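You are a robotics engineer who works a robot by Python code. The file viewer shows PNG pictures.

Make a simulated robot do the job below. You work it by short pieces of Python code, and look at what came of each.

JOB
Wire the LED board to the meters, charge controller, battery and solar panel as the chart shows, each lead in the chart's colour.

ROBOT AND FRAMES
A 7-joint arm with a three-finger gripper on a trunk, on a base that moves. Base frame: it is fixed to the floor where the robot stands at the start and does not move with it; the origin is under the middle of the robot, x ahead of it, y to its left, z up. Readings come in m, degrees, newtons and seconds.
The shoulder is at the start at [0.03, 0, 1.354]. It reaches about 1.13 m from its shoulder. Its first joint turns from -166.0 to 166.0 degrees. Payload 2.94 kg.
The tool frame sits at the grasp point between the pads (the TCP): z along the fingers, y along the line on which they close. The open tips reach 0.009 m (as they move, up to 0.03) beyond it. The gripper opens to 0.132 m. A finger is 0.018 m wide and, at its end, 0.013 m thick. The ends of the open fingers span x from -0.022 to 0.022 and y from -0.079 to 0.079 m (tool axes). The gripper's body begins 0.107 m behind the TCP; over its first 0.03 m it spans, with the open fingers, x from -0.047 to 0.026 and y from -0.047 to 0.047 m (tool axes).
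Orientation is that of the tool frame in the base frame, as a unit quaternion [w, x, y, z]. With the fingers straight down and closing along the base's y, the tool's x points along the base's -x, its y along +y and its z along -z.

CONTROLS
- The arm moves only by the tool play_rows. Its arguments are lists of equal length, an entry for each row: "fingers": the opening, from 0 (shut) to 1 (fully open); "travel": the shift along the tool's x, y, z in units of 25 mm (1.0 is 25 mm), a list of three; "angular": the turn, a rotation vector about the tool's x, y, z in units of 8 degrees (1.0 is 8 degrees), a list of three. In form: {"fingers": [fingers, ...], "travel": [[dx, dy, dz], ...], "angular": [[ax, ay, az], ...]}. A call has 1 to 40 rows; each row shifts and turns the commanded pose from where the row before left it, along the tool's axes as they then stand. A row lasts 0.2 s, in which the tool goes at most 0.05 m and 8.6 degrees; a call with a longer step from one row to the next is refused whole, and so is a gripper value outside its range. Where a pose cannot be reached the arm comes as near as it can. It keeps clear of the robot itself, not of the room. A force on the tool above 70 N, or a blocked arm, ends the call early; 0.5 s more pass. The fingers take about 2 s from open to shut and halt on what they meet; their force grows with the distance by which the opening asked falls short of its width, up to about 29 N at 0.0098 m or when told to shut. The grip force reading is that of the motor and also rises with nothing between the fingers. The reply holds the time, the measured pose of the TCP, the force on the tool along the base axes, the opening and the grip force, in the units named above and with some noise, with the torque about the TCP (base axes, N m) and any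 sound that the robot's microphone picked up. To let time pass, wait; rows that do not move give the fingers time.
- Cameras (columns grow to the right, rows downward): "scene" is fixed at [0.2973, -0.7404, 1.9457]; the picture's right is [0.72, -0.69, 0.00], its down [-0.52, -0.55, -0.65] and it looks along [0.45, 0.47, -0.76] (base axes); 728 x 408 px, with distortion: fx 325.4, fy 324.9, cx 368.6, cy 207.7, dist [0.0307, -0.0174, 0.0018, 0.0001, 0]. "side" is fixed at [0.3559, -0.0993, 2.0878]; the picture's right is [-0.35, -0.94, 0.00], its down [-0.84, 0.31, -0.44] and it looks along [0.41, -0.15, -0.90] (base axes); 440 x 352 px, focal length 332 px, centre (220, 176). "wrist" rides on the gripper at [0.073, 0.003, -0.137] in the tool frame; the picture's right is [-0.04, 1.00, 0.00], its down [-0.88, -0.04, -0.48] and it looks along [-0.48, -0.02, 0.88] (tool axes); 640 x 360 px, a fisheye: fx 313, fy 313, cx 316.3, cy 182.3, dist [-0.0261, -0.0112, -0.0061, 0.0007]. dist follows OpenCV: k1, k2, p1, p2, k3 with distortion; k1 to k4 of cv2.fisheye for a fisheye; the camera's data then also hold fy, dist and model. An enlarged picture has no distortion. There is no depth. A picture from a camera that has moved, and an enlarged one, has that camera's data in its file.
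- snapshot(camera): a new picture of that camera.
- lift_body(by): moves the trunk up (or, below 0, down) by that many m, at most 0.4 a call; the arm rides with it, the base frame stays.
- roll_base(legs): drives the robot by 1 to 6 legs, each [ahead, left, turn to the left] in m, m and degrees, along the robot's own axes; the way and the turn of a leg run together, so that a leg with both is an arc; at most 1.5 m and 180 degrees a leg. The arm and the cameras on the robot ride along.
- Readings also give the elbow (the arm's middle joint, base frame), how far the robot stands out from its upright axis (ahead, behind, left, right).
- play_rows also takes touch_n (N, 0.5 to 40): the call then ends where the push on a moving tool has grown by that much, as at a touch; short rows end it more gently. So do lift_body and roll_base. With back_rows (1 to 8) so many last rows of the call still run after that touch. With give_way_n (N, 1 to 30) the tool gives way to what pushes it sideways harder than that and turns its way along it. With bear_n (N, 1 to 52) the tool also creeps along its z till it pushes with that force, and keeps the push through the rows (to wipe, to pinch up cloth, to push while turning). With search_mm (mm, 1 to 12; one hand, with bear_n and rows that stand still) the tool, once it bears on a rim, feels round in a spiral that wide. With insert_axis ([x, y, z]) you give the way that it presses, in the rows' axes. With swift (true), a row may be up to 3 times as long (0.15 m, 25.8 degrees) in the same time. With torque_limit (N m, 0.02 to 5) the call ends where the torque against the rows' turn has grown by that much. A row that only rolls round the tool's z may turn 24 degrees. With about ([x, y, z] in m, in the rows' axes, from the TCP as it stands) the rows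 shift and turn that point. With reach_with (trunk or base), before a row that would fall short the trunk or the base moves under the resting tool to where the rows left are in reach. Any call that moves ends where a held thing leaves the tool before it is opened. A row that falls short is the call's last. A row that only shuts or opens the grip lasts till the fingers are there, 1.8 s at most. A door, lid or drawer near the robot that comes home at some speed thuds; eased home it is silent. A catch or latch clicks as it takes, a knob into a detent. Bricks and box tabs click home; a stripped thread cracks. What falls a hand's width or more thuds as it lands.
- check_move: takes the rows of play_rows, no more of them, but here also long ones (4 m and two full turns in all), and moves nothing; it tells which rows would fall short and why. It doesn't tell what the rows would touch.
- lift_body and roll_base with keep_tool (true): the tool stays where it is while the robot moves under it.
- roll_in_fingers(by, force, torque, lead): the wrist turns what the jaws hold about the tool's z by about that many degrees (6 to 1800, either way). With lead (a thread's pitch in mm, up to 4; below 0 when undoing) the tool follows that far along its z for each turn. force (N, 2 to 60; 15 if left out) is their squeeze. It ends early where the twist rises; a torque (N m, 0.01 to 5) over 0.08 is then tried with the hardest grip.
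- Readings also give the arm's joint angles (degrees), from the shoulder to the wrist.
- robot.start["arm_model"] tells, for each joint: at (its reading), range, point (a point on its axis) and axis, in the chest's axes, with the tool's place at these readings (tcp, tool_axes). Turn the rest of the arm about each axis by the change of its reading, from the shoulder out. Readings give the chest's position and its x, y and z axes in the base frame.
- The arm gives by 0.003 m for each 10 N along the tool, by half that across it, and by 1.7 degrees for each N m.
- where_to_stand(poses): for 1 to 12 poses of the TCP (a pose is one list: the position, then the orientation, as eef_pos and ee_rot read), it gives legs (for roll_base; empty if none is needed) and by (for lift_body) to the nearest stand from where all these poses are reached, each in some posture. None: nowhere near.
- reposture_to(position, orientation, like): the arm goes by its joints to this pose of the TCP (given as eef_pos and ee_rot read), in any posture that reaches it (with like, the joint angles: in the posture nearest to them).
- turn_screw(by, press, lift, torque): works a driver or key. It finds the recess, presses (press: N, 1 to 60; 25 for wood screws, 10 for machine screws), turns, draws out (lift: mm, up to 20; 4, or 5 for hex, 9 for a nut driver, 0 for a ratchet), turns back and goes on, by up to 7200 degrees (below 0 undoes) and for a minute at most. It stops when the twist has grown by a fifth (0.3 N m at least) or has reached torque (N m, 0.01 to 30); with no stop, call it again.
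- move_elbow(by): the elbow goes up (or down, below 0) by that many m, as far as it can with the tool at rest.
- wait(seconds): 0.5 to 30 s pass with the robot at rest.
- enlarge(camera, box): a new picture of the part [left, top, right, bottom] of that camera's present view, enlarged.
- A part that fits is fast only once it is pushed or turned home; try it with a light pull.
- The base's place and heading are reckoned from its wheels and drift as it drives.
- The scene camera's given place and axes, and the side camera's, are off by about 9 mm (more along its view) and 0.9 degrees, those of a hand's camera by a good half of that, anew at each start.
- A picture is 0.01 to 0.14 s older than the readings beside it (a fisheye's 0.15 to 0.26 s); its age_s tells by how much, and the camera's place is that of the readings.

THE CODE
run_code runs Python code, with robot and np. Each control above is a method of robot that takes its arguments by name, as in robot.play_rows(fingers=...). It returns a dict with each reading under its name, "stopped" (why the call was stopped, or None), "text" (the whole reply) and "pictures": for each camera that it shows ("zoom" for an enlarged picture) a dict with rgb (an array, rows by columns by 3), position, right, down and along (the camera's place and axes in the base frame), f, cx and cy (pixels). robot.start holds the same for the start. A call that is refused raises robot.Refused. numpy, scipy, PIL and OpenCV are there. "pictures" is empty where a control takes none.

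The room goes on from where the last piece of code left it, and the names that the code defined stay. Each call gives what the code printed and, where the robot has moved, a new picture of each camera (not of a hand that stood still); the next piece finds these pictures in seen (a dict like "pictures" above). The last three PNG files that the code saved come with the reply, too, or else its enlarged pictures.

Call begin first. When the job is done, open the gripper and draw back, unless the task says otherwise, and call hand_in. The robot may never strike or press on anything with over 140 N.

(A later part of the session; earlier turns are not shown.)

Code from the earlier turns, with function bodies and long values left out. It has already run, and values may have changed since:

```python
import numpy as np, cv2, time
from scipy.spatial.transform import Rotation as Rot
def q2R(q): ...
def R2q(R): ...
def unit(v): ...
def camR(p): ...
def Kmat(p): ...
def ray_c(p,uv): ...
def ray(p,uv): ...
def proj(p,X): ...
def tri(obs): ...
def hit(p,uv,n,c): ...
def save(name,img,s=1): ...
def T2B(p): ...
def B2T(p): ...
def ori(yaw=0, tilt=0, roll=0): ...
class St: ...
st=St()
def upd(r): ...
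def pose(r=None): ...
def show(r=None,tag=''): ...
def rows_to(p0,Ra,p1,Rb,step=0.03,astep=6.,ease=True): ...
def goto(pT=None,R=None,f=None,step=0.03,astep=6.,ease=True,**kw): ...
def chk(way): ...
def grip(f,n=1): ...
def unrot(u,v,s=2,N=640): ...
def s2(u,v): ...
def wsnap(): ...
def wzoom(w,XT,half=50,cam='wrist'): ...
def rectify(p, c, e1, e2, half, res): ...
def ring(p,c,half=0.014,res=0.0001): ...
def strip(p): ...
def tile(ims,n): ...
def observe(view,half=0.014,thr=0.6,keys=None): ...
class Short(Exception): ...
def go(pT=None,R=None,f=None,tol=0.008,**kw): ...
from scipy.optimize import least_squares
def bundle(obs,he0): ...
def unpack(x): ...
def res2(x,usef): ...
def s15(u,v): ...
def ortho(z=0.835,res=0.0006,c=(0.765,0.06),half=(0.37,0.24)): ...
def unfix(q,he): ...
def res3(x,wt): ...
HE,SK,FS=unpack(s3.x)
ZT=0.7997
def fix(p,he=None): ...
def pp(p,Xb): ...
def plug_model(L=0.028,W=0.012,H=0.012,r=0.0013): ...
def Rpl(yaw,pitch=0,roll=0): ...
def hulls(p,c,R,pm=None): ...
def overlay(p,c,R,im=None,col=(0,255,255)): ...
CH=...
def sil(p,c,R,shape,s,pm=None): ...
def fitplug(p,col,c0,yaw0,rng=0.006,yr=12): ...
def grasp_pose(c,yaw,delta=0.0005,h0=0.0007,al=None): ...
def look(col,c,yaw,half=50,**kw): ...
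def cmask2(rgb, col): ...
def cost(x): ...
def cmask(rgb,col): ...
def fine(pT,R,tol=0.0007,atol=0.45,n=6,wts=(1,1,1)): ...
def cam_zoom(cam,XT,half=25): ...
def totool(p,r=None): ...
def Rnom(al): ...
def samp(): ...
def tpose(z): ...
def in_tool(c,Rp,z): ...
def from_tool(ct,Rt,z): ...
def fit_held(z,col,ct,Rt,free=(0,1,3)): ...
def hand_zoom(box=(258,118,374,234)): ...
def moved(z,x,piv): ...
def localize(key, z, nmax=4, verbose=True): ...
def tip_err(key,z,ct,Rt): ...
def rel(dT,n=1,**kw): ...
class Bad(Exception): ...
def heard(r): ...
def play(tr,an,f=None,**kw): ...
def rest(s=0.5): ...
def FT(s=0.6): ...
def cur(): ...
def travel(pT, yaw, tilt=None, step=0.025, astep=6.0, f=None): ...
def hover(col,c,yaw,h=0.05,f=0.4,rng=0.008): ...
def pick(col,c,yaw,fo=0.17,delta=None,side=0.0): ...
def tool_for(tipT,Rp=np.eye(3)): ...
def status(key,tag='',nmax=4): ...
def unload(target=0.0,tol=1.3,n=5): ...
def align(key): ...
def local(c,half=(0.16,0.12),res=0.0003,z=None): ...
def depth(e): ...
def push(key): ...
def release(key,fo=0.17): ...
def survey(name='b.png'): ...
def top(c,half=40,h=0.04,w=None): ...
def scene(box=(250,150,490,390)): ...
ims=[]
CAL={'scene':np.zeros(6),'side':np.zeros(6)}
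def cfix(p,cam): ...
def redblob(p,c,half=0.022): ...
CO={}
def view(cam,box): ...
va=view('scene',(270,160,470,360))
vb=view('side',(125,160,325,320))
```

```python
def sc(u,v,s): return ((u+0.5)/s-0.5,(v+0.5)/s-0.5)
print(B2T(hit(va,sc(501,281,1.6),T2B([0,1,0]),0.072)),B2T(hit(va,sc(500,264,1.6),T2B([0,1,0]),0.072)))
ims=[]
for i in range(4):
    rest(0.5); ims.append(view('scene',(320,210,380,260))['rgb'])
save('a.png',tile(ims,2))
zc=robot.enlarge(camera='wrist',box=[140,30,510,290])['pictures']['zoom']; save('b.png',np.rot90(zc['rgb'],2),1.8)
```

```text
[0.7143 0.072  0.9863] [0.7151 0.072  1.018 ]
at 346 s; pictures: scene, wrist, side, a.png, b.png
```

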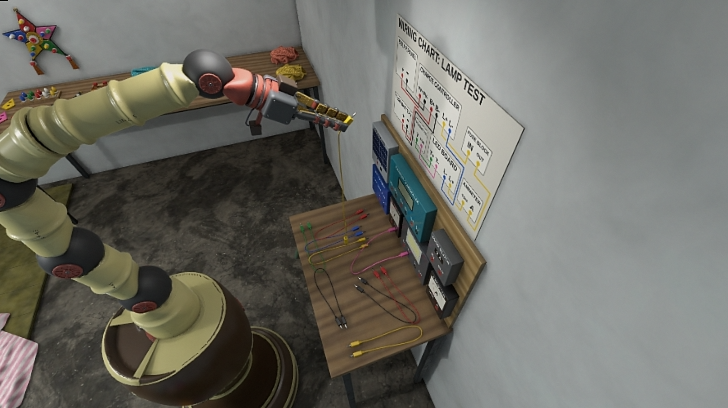

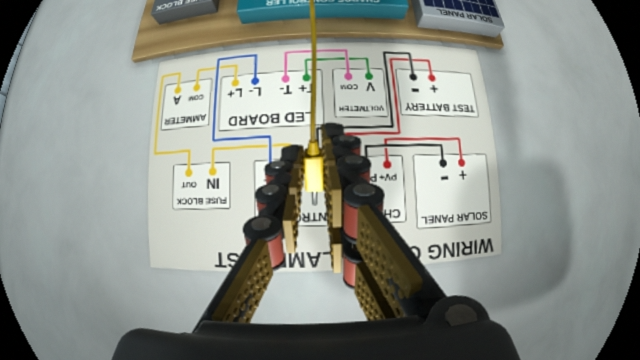

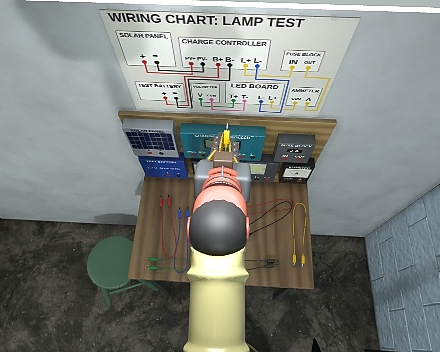

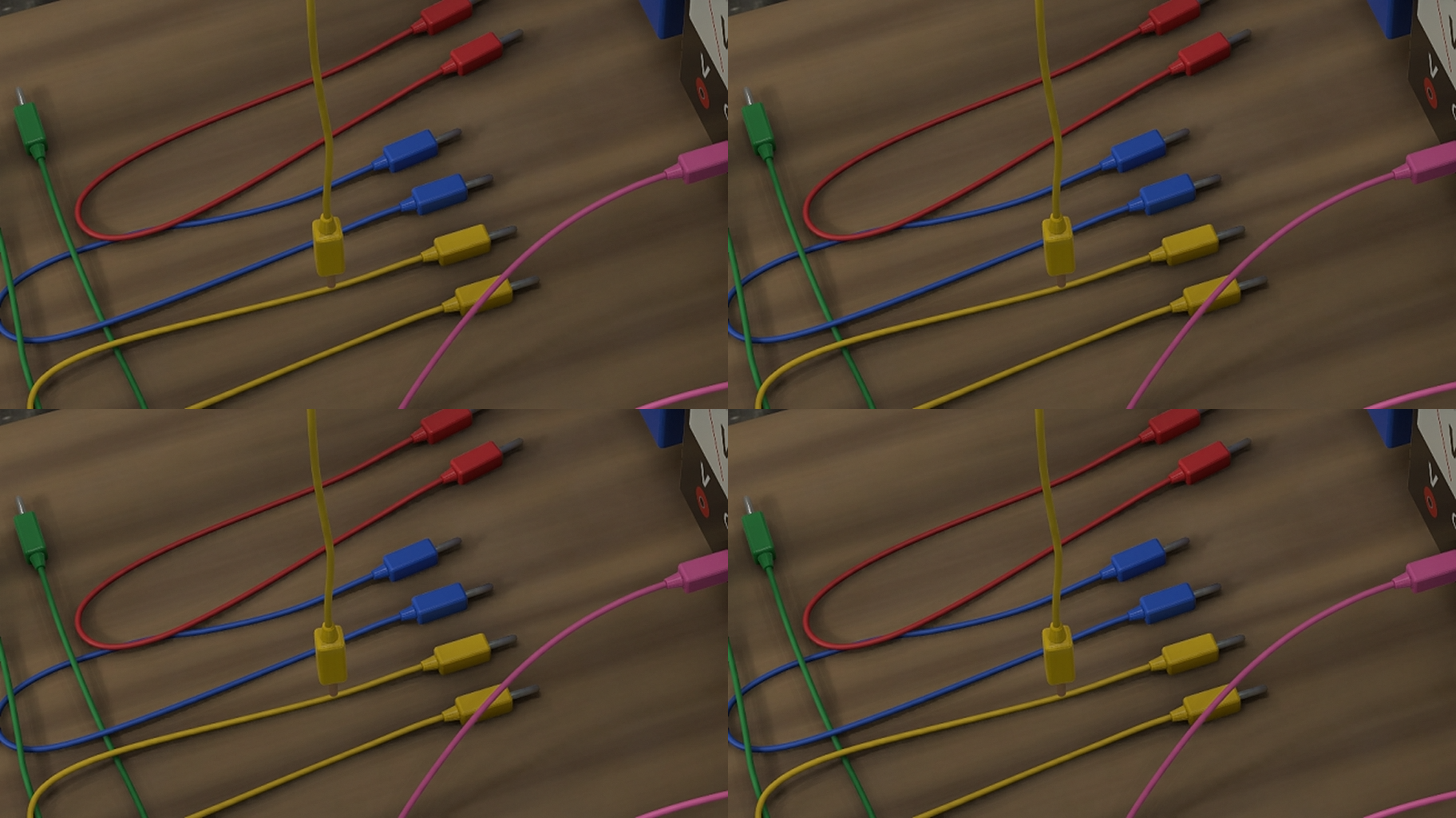

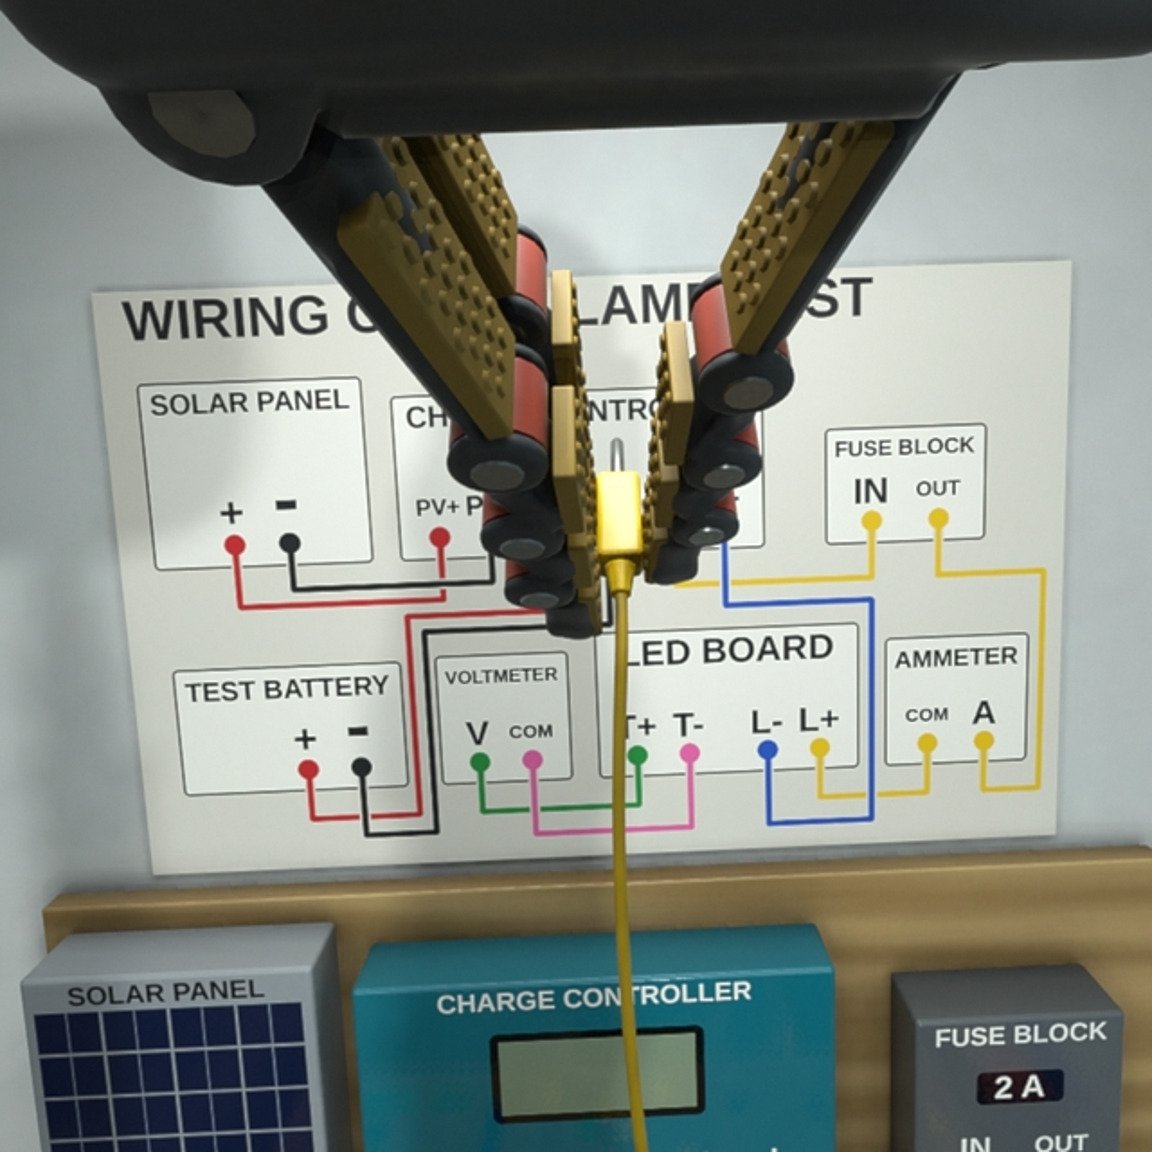

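```python
travel([0.69,0.045,1.42],0,55,step=0.008); rest(3)
travel([0.69,0.04,1.34],0,55,step=0.008); rest(2); a=scene((290,200,450,330))
travel([0.69,0.0,1.29],0,52,step=0.008); travel([0.69,-0.07,1.22],0,45,step=0.008); rest(); b=scene((290,200,450,330))
save('a.png',a,1.4); save('b.png',b,1.4)
```

```text
at 364 s; pictures: scene, wrist, side, a.png, b.png
```

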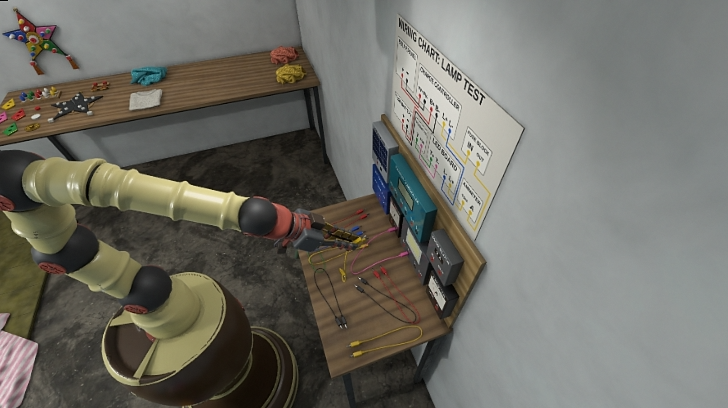

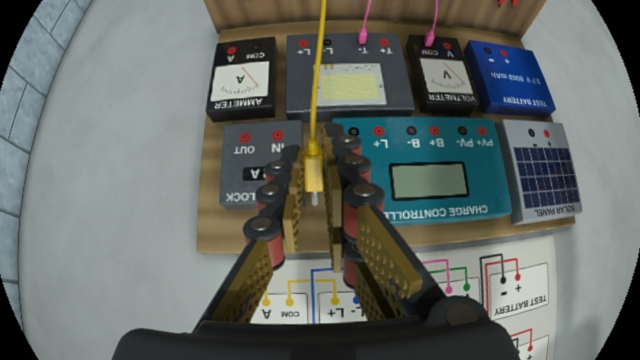

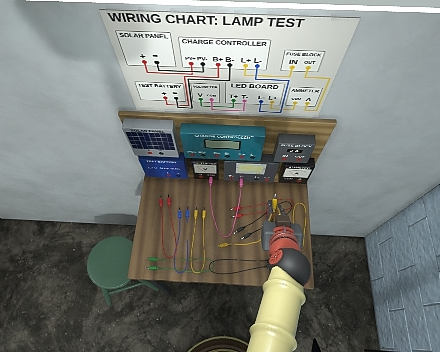

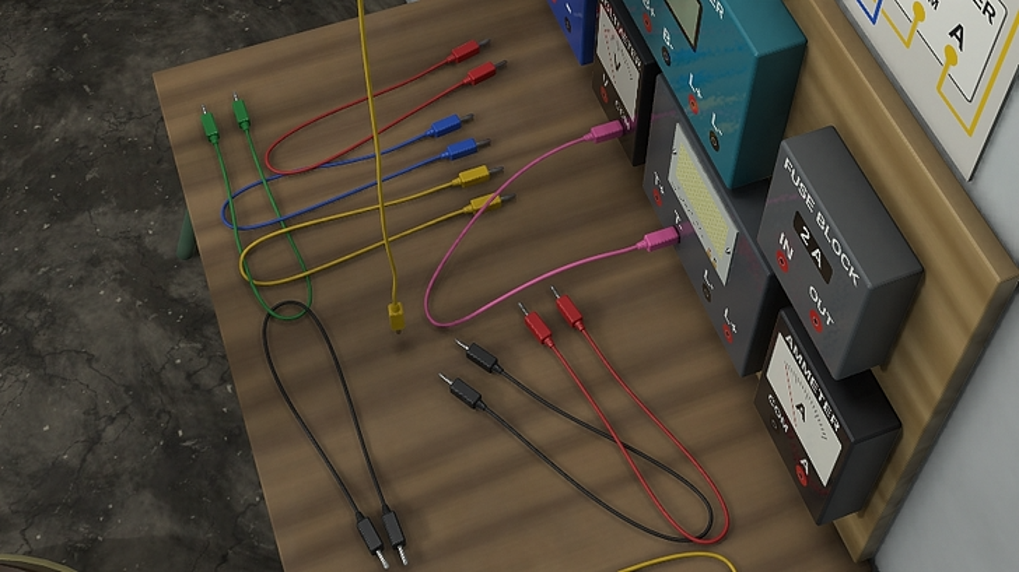

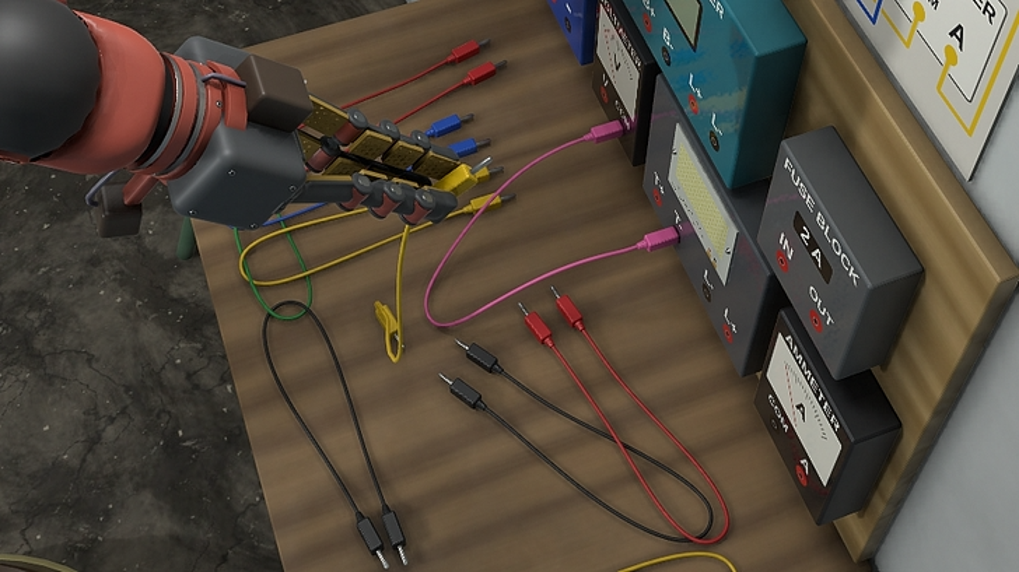

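```python
lib10 = r'''
def fit_held(z,col,ct,Rt,free=None,rng=0.0035):
    # the plug is centred by the pads; only its place along its axis is read, from its front edge
    c0,R=from_tool(ct,Rt,z); lab=cv2.GaussianBlur(cv2.cvtColor(z['rgb'],cv2.COLOR_RGB2LAB).astype(np.float32),(0,0),1.0); lab[...,0]*=0.5
    ss=np.arange(-rng-0.0004,rng+0.00041,0.0001); prof=[]
    for y in (-0.0038,-0.0033,-0.0028,0.0028,0.0033,0.0038):
        P=np.c_[0.0119+0.002*0.73+ss,np.full(len(ss),y),np.full(len(ss),0.0039+0.002*0.68)]@R.T+c0
        uv=pp(z,T2B(P)).astype(np.float32); prof.append(cv2.remap(lab,uv[None,:,0],uv[None,:,1],cv2.INTER_LINEAR)[0])
    prof=np.array(prof); g=np.median(np.linalg.norm(prof[:,8:]-prof[:,:-8],axis=2),axis=0); s4=ss[4:-4]
    k=int(np.argmax(g)); top=g>0.8*g[k]; top&=np.abs(s4-s4[k])<0.0006; s=float((s4[top]*g[top]).sum()/g[top].sum())
    ct=ct+Rt@np.array([s,0,0]); ct[1]=-0.0001
    return ct,Rt,np.array([s*1000,0]),float(g[k])/10,overlay(z,*from_tool(ct,Rt,z))
'''
open('lib10.py','w').write(lib10); exec(lib10)
key='aCOM'
travel([0.70,-0.13,1.14],0,32,step=0.01); travel([0.74,-0.168,1.03],0,18,step=0.01)
p,R=tool_for(SK[key]+[-0.045,0,0]); travel(p,0,step=0.012); rest()
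b=scene((290,220,470,380)); save('b.png',b,1.5)
im0=align(key); save('a.png',im0)
```

```text
in hand [1. 0.] 2.09
far tip [-14.6   1.6   1.1] ang [ 0.4 -0.1  0.2] F [-0.1  0.3  1. ] Tq [0.01 0.01 0.03] gap 0.012
near tip [-4.6  0.1  0.5] ang [ 0.3 -0.1  0.2] F [-0.1  0.3  0.2] Tq [0.02 0.01 0.01] gap 0.012
at 380 s; pictures: scene, wrist, side, b.png, a.png
```

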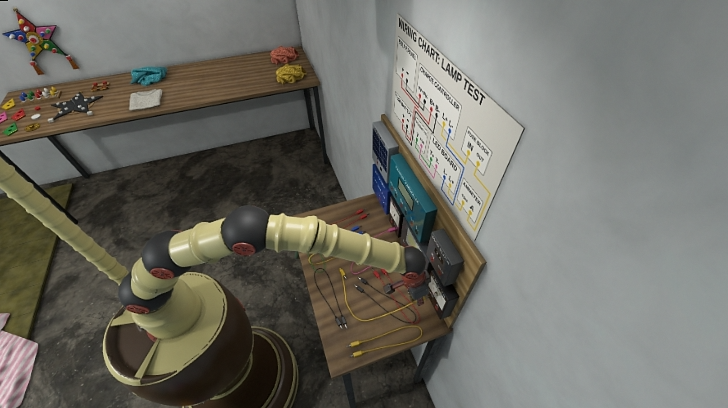

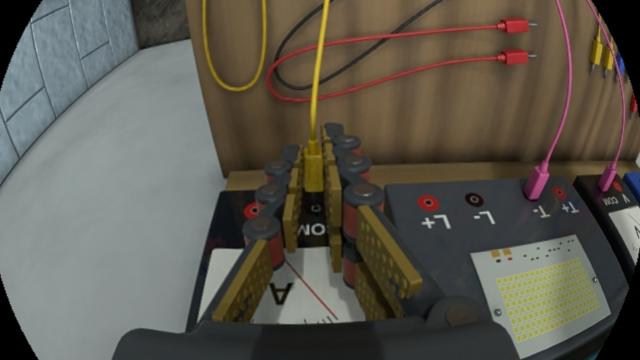

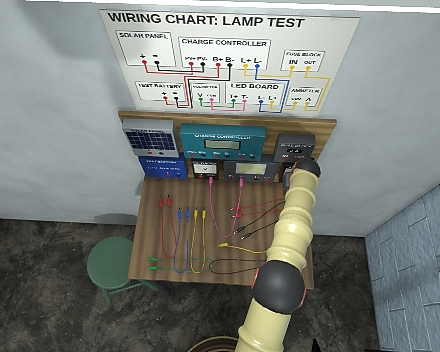

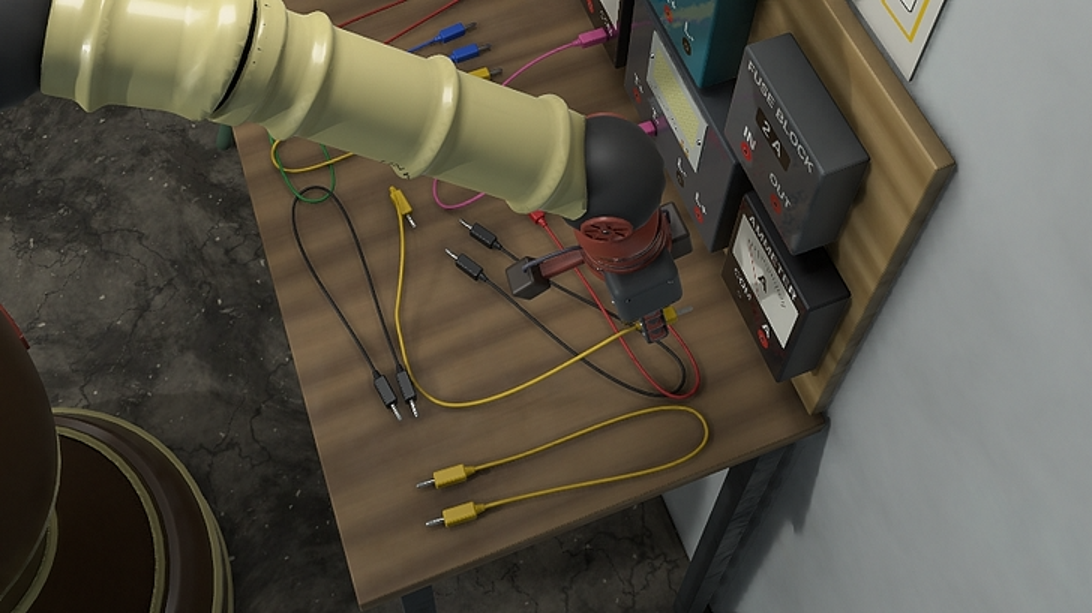

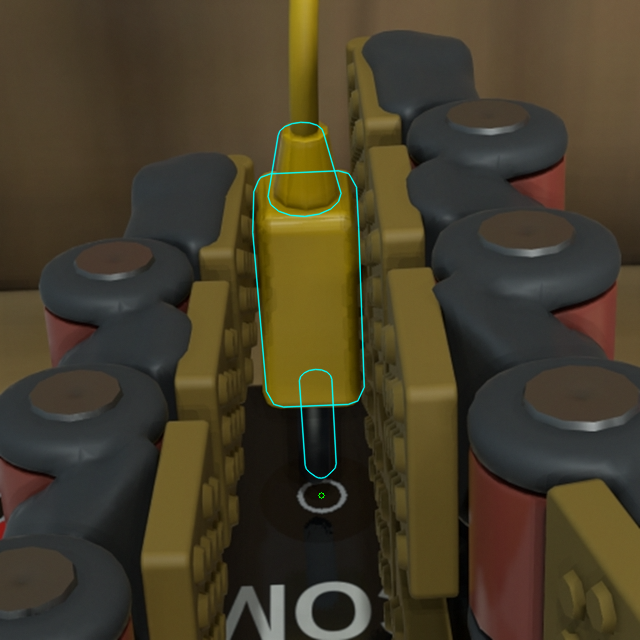

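```python
im1=push(key); im2=release(key); save('a.png',tile([im1,im2],2))
travel([0.80,-0.12,1.03],0); travel([0.70,0.03,0.97],0,-5,f=0.6); rest()
save('b.png',local([0.68,0.03],(0.13,0.09),0.00025)); save('c.png',scene((320,255,380,300)),1.3)
```

```text
enter tip [ 3.4  0.5 -0.3] ang [ 0.5 -0.3  0.4] F [-2.9  1.8 -2.3] Tq [0.04 0.11 0.12] gap 0.012
   SOUND 387.5 ['heard: snap']
seat tip [15.8  0.7 -0.4] ang [ 0.5 -1.4  0.4] F [-19.4  -0.    3.5] Tq [0.02 0.53 0.08] gap 0.012
depth 15.4
pull tip [15.9  0.7 -0.2] ang [0.4 0.2 0.3] F [ 5.5 -1.1 -0.5] Tq [-0.02 -0.14 -0.02] gap 0.012
at 409 s; pictures: scene, wrist, side, a.png, b.png, c.png
```

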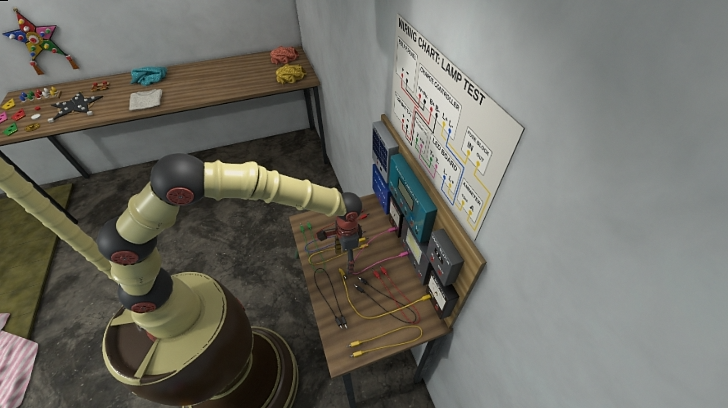

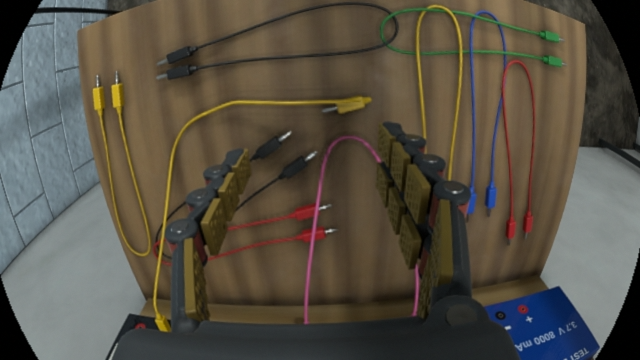

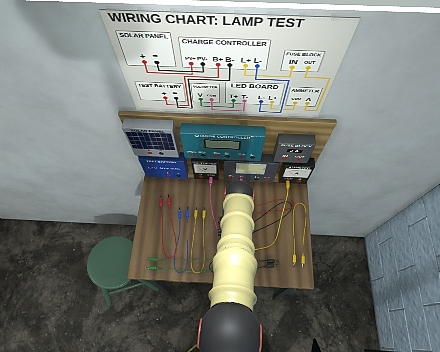

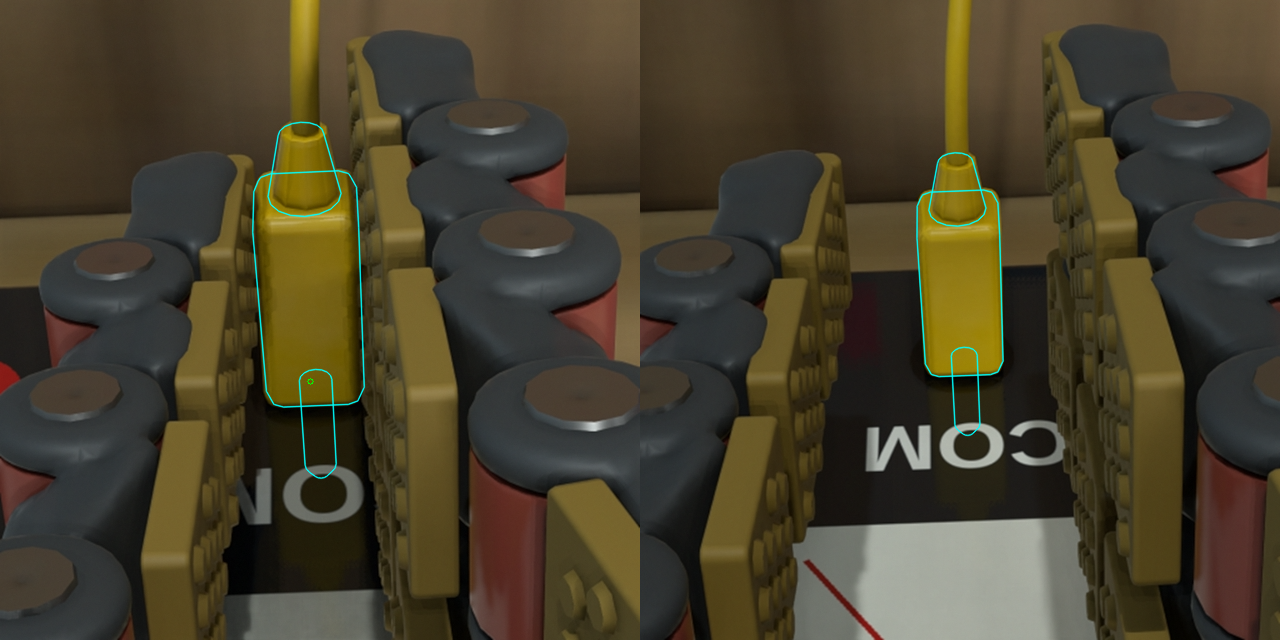

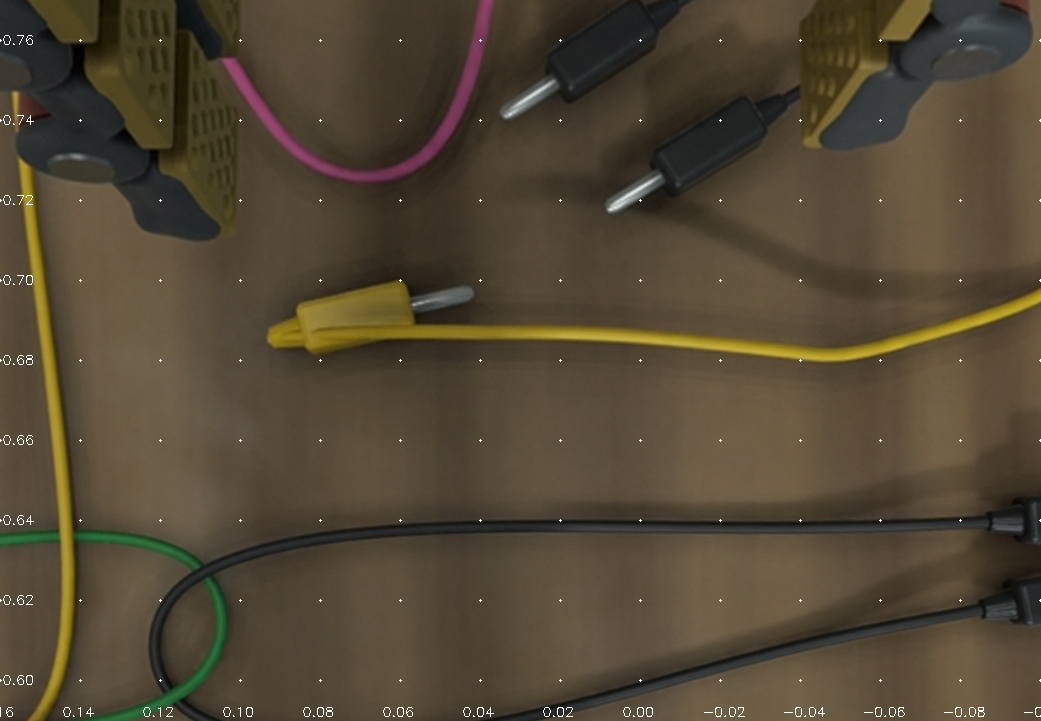

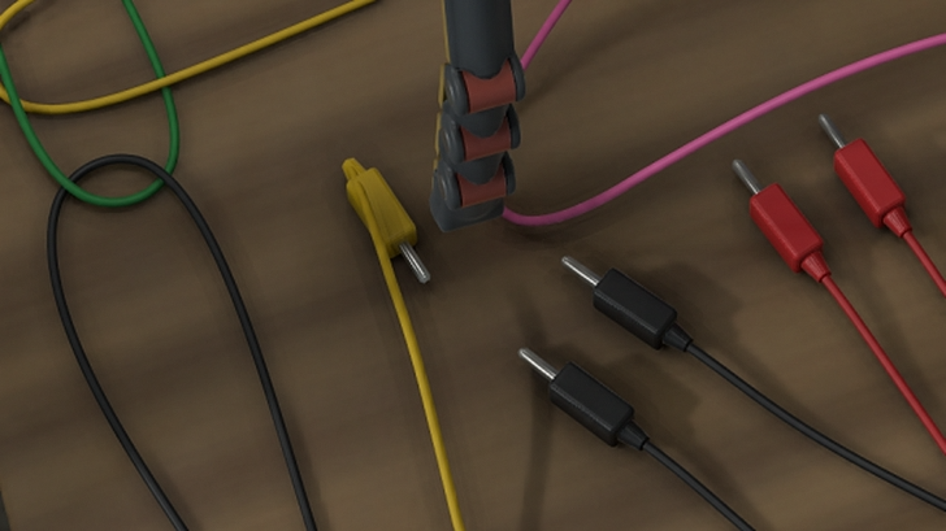

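```python
travel([0.69,0.08,0.93],-78,f=0.3)
c,yaw,im0=hover('yellow',[0.692,0.072],-78,f=0.3)
w=wsnap(); zz=fix(wzoom(w,c,45)); save('a.png',tile([im0,zz['rgb']],2)); save('c.png',scene((325,258,365,288)),1.3)
```

```text
plug yellow [0.6914 0.0698 0.8057] -78.0 fill 0.979
at 415 s; pictures: scene, wrist, side, a.png, c.png
```

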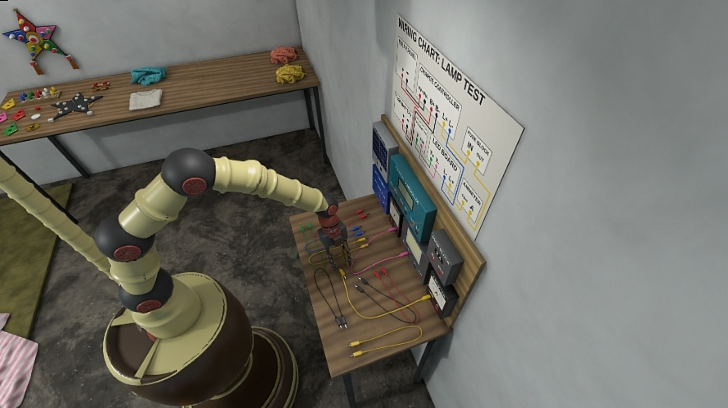

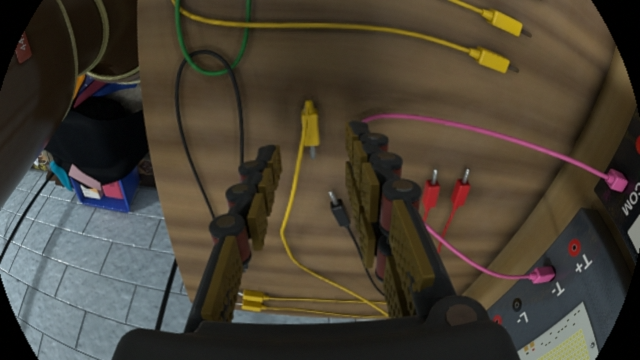

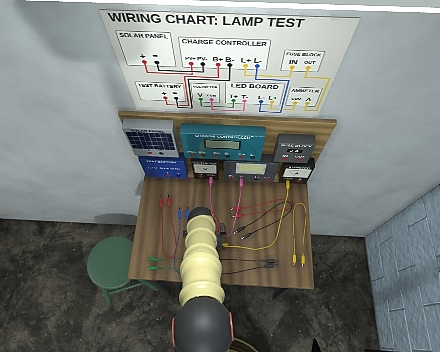

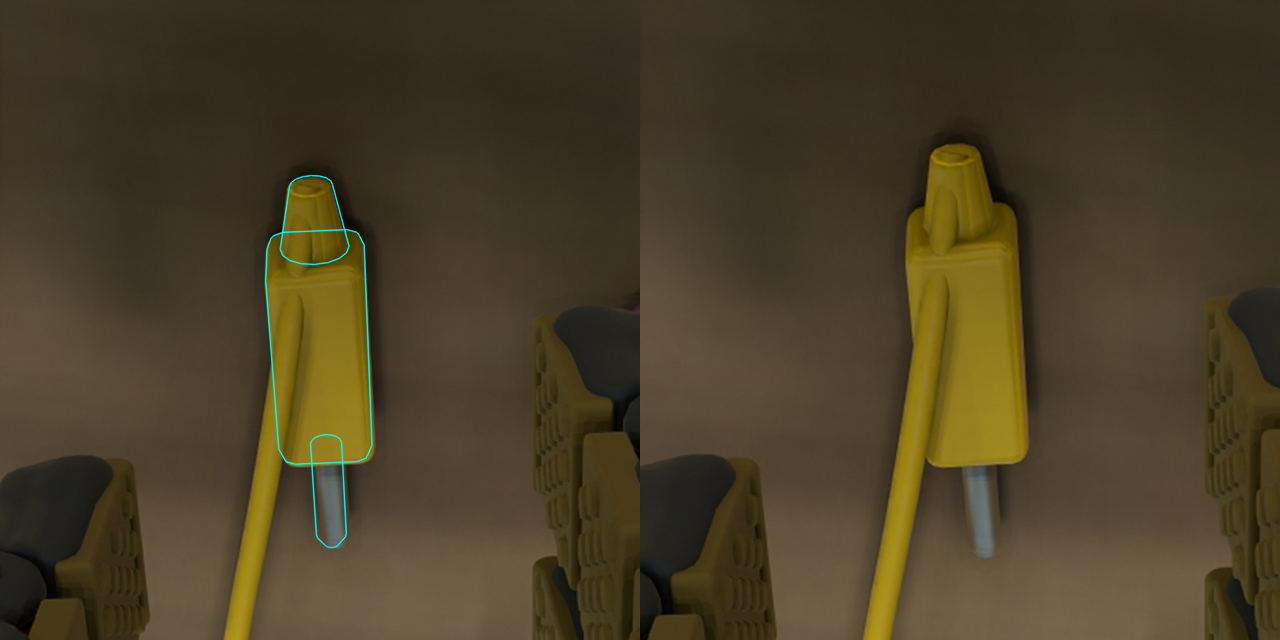

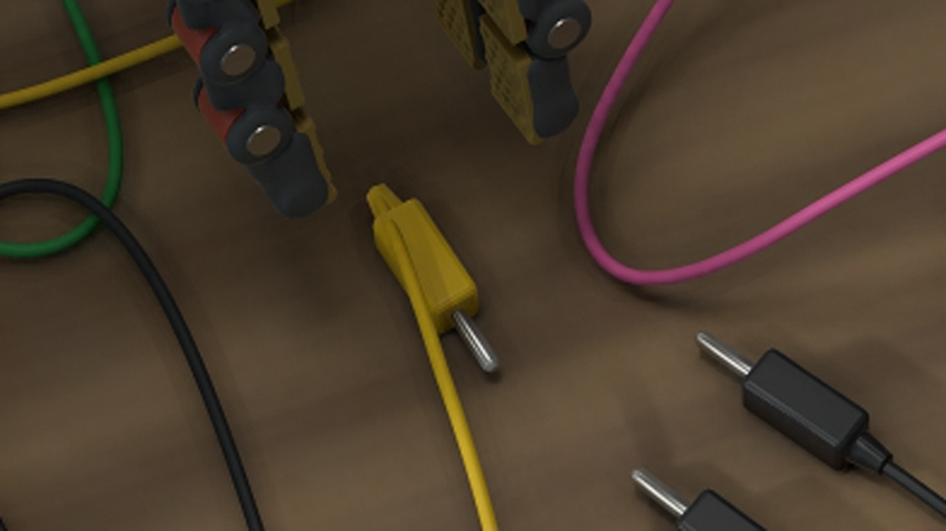

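```python
travel([0.686,-0.002,0.885],-88,0,f=0.16); rest()
travel([0.686,-0.002,0.845],-88,0,step=0.01); rest(); a=hand_zoom((230,90,400,260))['rgb']
r=rel([0,0,-0.02],14,touch_n=2.5); show(); rel([0,0,0.001])
b=hand_zoom((230,90,400,260))['rgb']
r=grip(0.0); rest(); show(); cc=hand_zoom((230,90,400,260))['rgb']
save('a.png',tile([a,b,cc],3))
```

```text
t 423.2 pT [ 0.685  -0.0015  0.8286] yaw/roll/tilt [-87.9  -0.3  -0. ] FT [ 0.7 -0.4 -0.2] gap 0.0209 grip 0.0 stop stopped in row 14: the force on the tool changed by as much as was asked; the commanded pose now lies on the row's line, as far along as the tool got
 t 425.0 pT [ 0.6836 -0.0026  0.8295] yaw/roll/tilt [-87.9  -0.3  -0. ] FT [-0.5  0.1 -0.1] gap 0.0011 grip 28.9 stop None
at 425 s; pictures: scene, wrist, side, a.png
```

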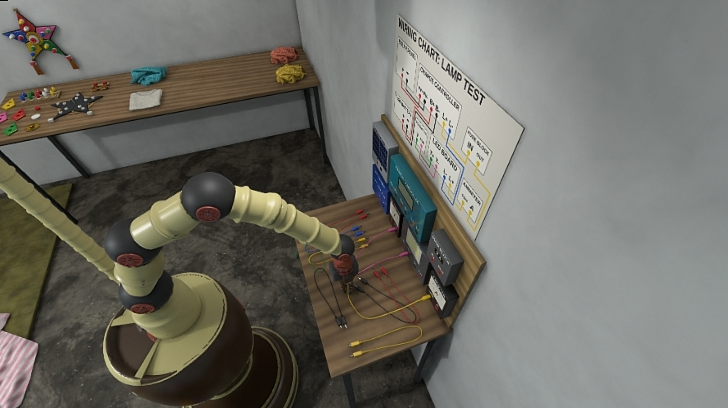

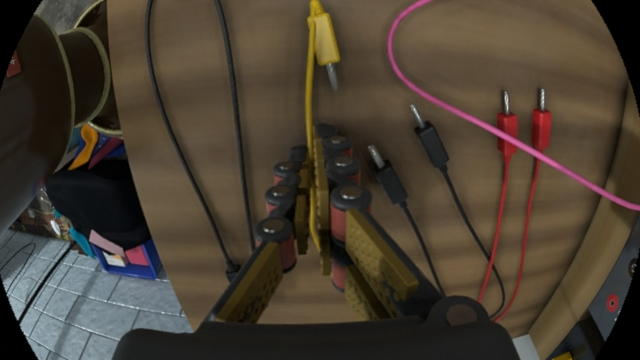

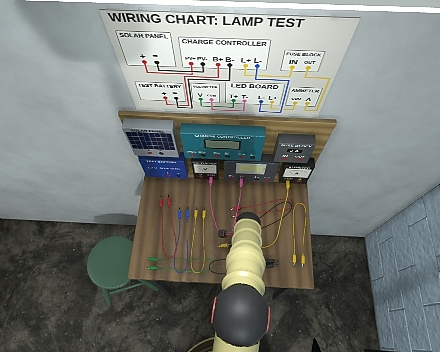

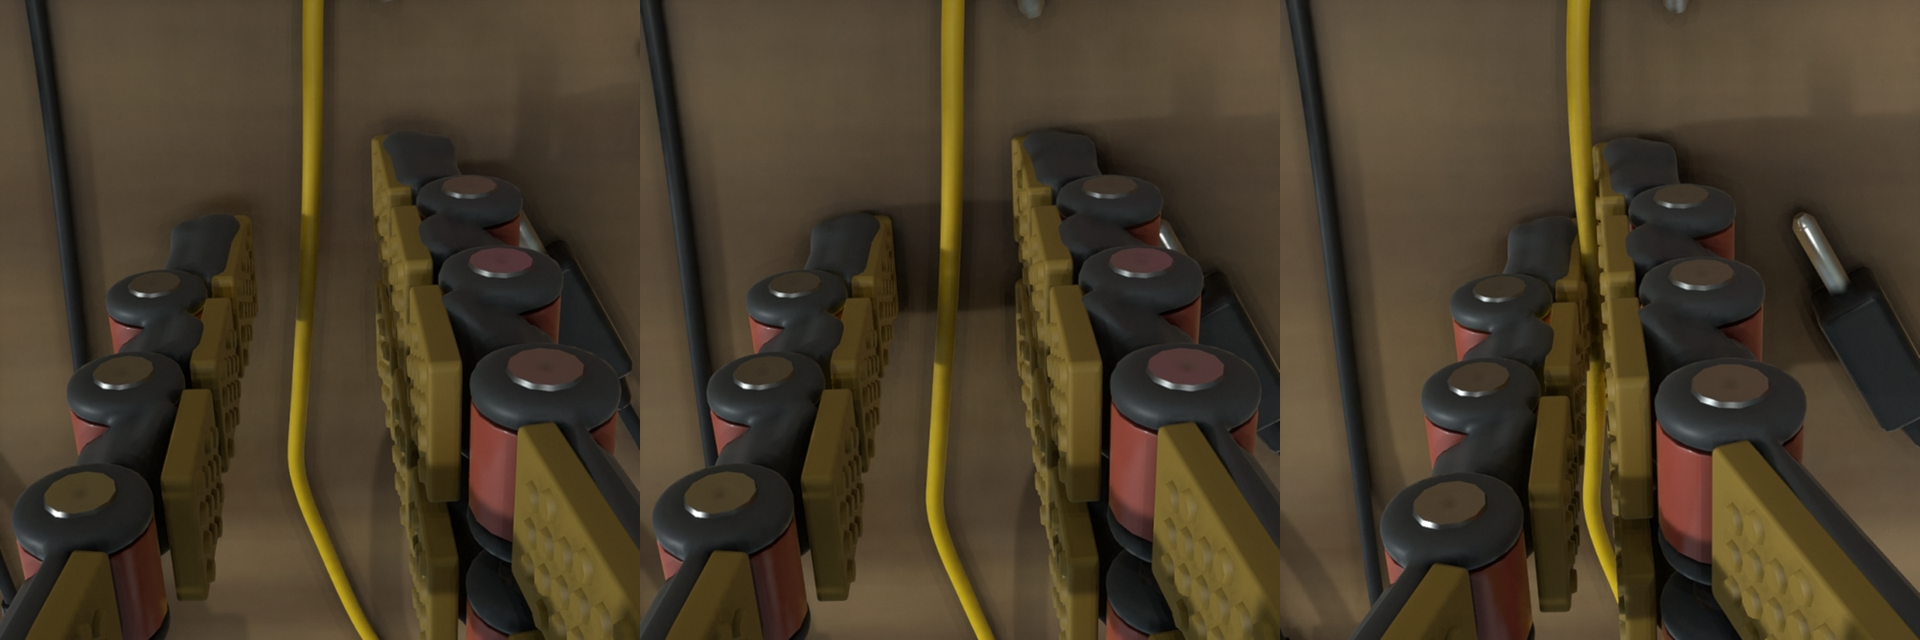

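```python
ims=[]
for p in ([0.686,-0.012,0.875],[0.686,-0.04,0.91],[0.688,-0.075,0.905],[0.69,-0.105,0.87]):
    travel(p,-88,0,step=0.008); rest(); ims.append(scene((320,250,400,320)))
save('a.png',tile(ims,2)); show()
```

```text
t 434.5 pT [ 0.6892 -0.1043  0.8683] yaw/roll/tilt [-88.5   0.    0.2] FT [ 1.1  0.2 -0.1] gap 0.0011 grip 29.6 stop None
at 435 s; pictures: scene, wrist, side, a.png
```

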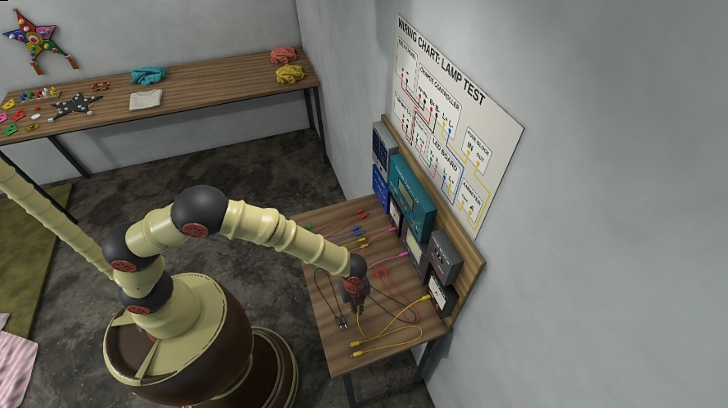

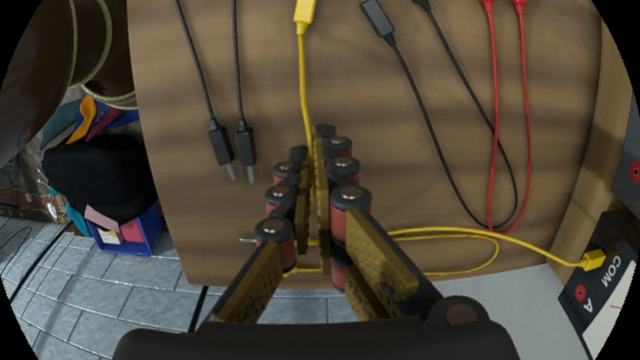

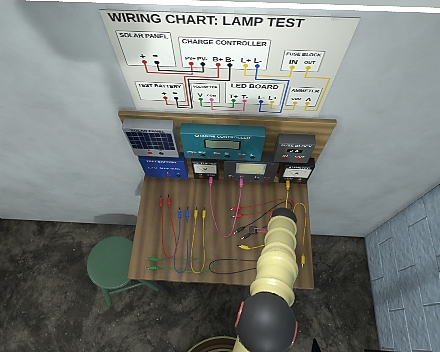

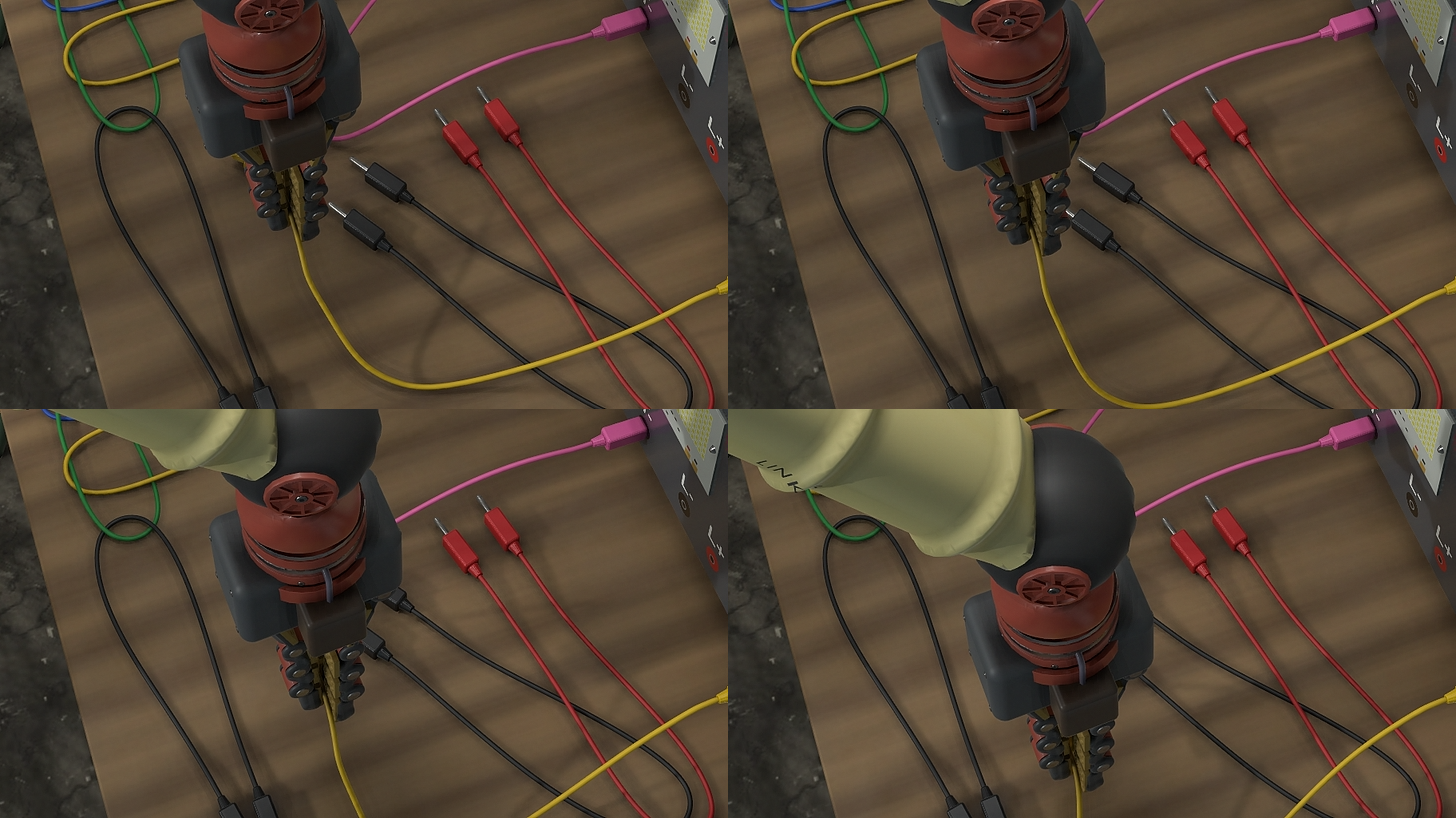

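```python
travel([0.69,-0.108,0.838],-88,0,step=0.008); grip(0.16); travel([0.69,-0.108,0.93],-88,0,step=0.015)
travel([0.70,-0.04,0.98],0,-5,f=0.7); rest()
save('b.png',local([0.70,-0.06],(0.17,0.11),0.0003))
```

```text
at 443 s; pictures: scene, wrist, side, b.png
```

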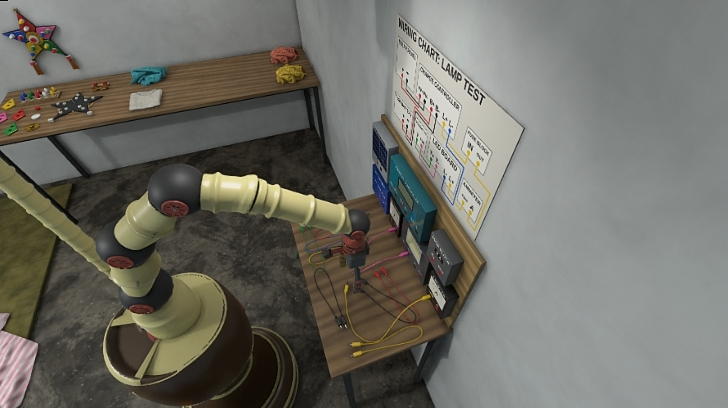

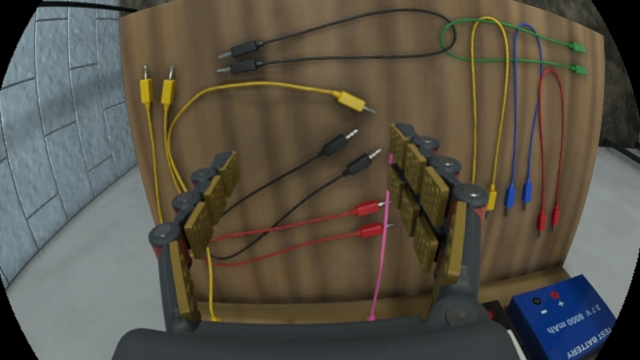

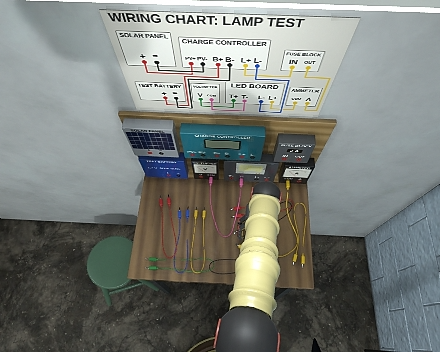

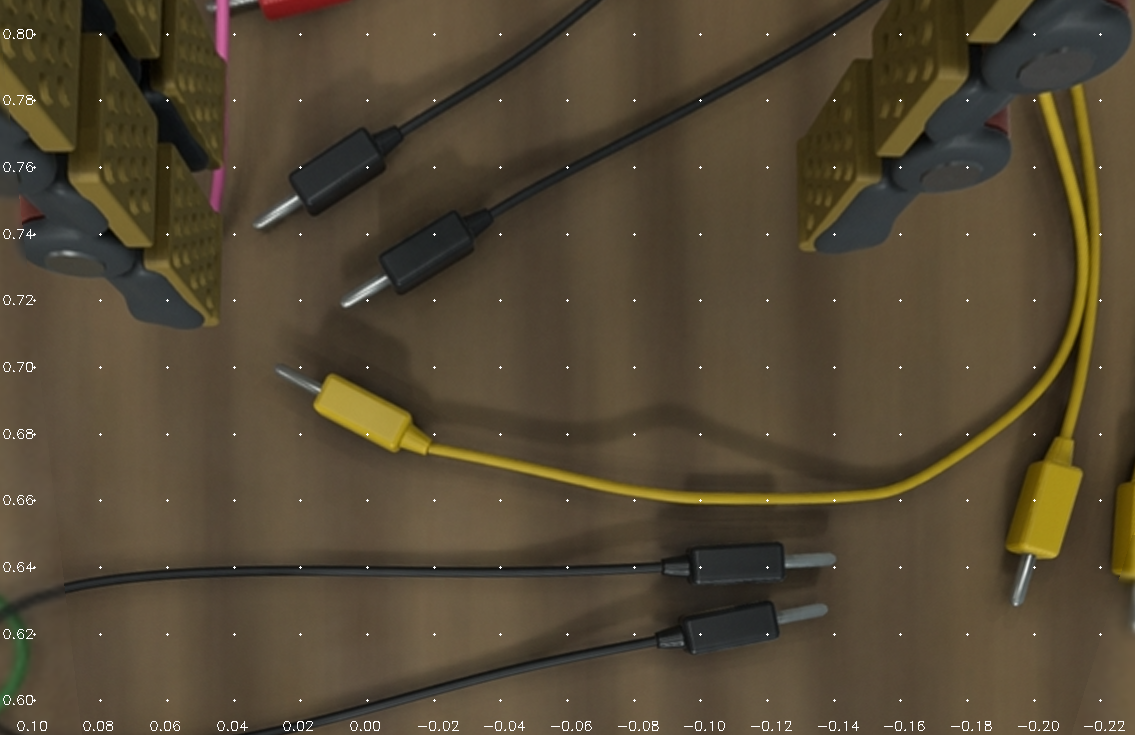

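```python
lib11 = r'''
def cmask(rgb,col):
    f=cv2.GaussianBlur(rgb.astype(np.float32),(0,0),0.8)+2; ch=f/f.sum(2,keepdims=True)
    bg=np.array([0.42,0.34,0.24]); d=np.array(CH[col])-bg; n=np.linalg.norm(d)
    t=((ch-bg)@d)/n**2; off=np.linalg.norm((ch-bg)-t[...,None]*d,axis=2)
    t0,tw=(0.48,0.22) if col=='yellow' else (0.3,0.4)
    m=np.clip((t-t0)/tw,0,1)*np.clip((0.11-off)/0.04,0,1)
    if col=='black': m*=np.clip((100-f.mean(2))/20,0,1)
    m=m.astype(np.float32)
    return m if col in('yellow','black') else cv2.erode(m,np.ones((3,3),np.uint8))
def scene(box=(250,150,490,390)): return robot.enlarge(camera='scene',box=list(box))['pictures']['zoom']['rgb']
def front(key,d=0.045): return tool_for(SK[key]+[-d,0,0])[0]
'''
open('lib11.py','w').write(lib11); exec(lib11)
travel([0.68,-0.01,0.93],62,f=0.3)
c,yaw,im0=hover('yellow',[0.686,0.002],62,f=0.3)
im1=pick('yellow',c,yaw); key='L+'
travel([0.70,-0.02,0.93],50,step=0.015); travel([0.78,-0.07,0.94],10,step=0.015); travel(front(key),0,step=0.015)
im2=align(key); im3=push(key); im4=release(key)
save('a.png',tile([im0,im1,im2,im4],2),0.8)
```

```text
plug yellow [0.686  0.0016 0.8057] 62.3 fill 0.97
at table: along -0.1 across 0.0 dz 0.4 eefz 0.8340 fill 0.95
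gap 0.0119 grip 29.2 F [-0.6  0.3 -2. ]
held [-0.0096 -0.0001  0.0297] [0.3 0. ] 4.95 gap 0.0119
in hand [-0.2  0. ] 2.0
far tip [-17.2   0.7   2.6] ang [0.  0.2 0.2] F [-0.7 -0.2  1. ] Tq [-0.03 -0.    0.  ] gap 0.0119
near tip [-2.8 -0.4  0.6] ang [0.1 0.1 0.3] F [ 0.7  0.5 -0.1] Tq [-0.   -0.02  0.  ] gap 0.0119
enter tip [ 1.2 -0.2  0.9] ang [0.2 0.1 0.3] F [-3.3  2.2  1.6] Tq [0.09 0.04 0.09] gap 0.0119
Traceback (most recent call last):
  File "code49", line 20, in <module>
    im2=align(key); im3=push(key); im4=release(key)
                        ~~~~^^^^^
Bad: not in the hole
at 471 s; pictures: scene, wrist, side, a.png
```

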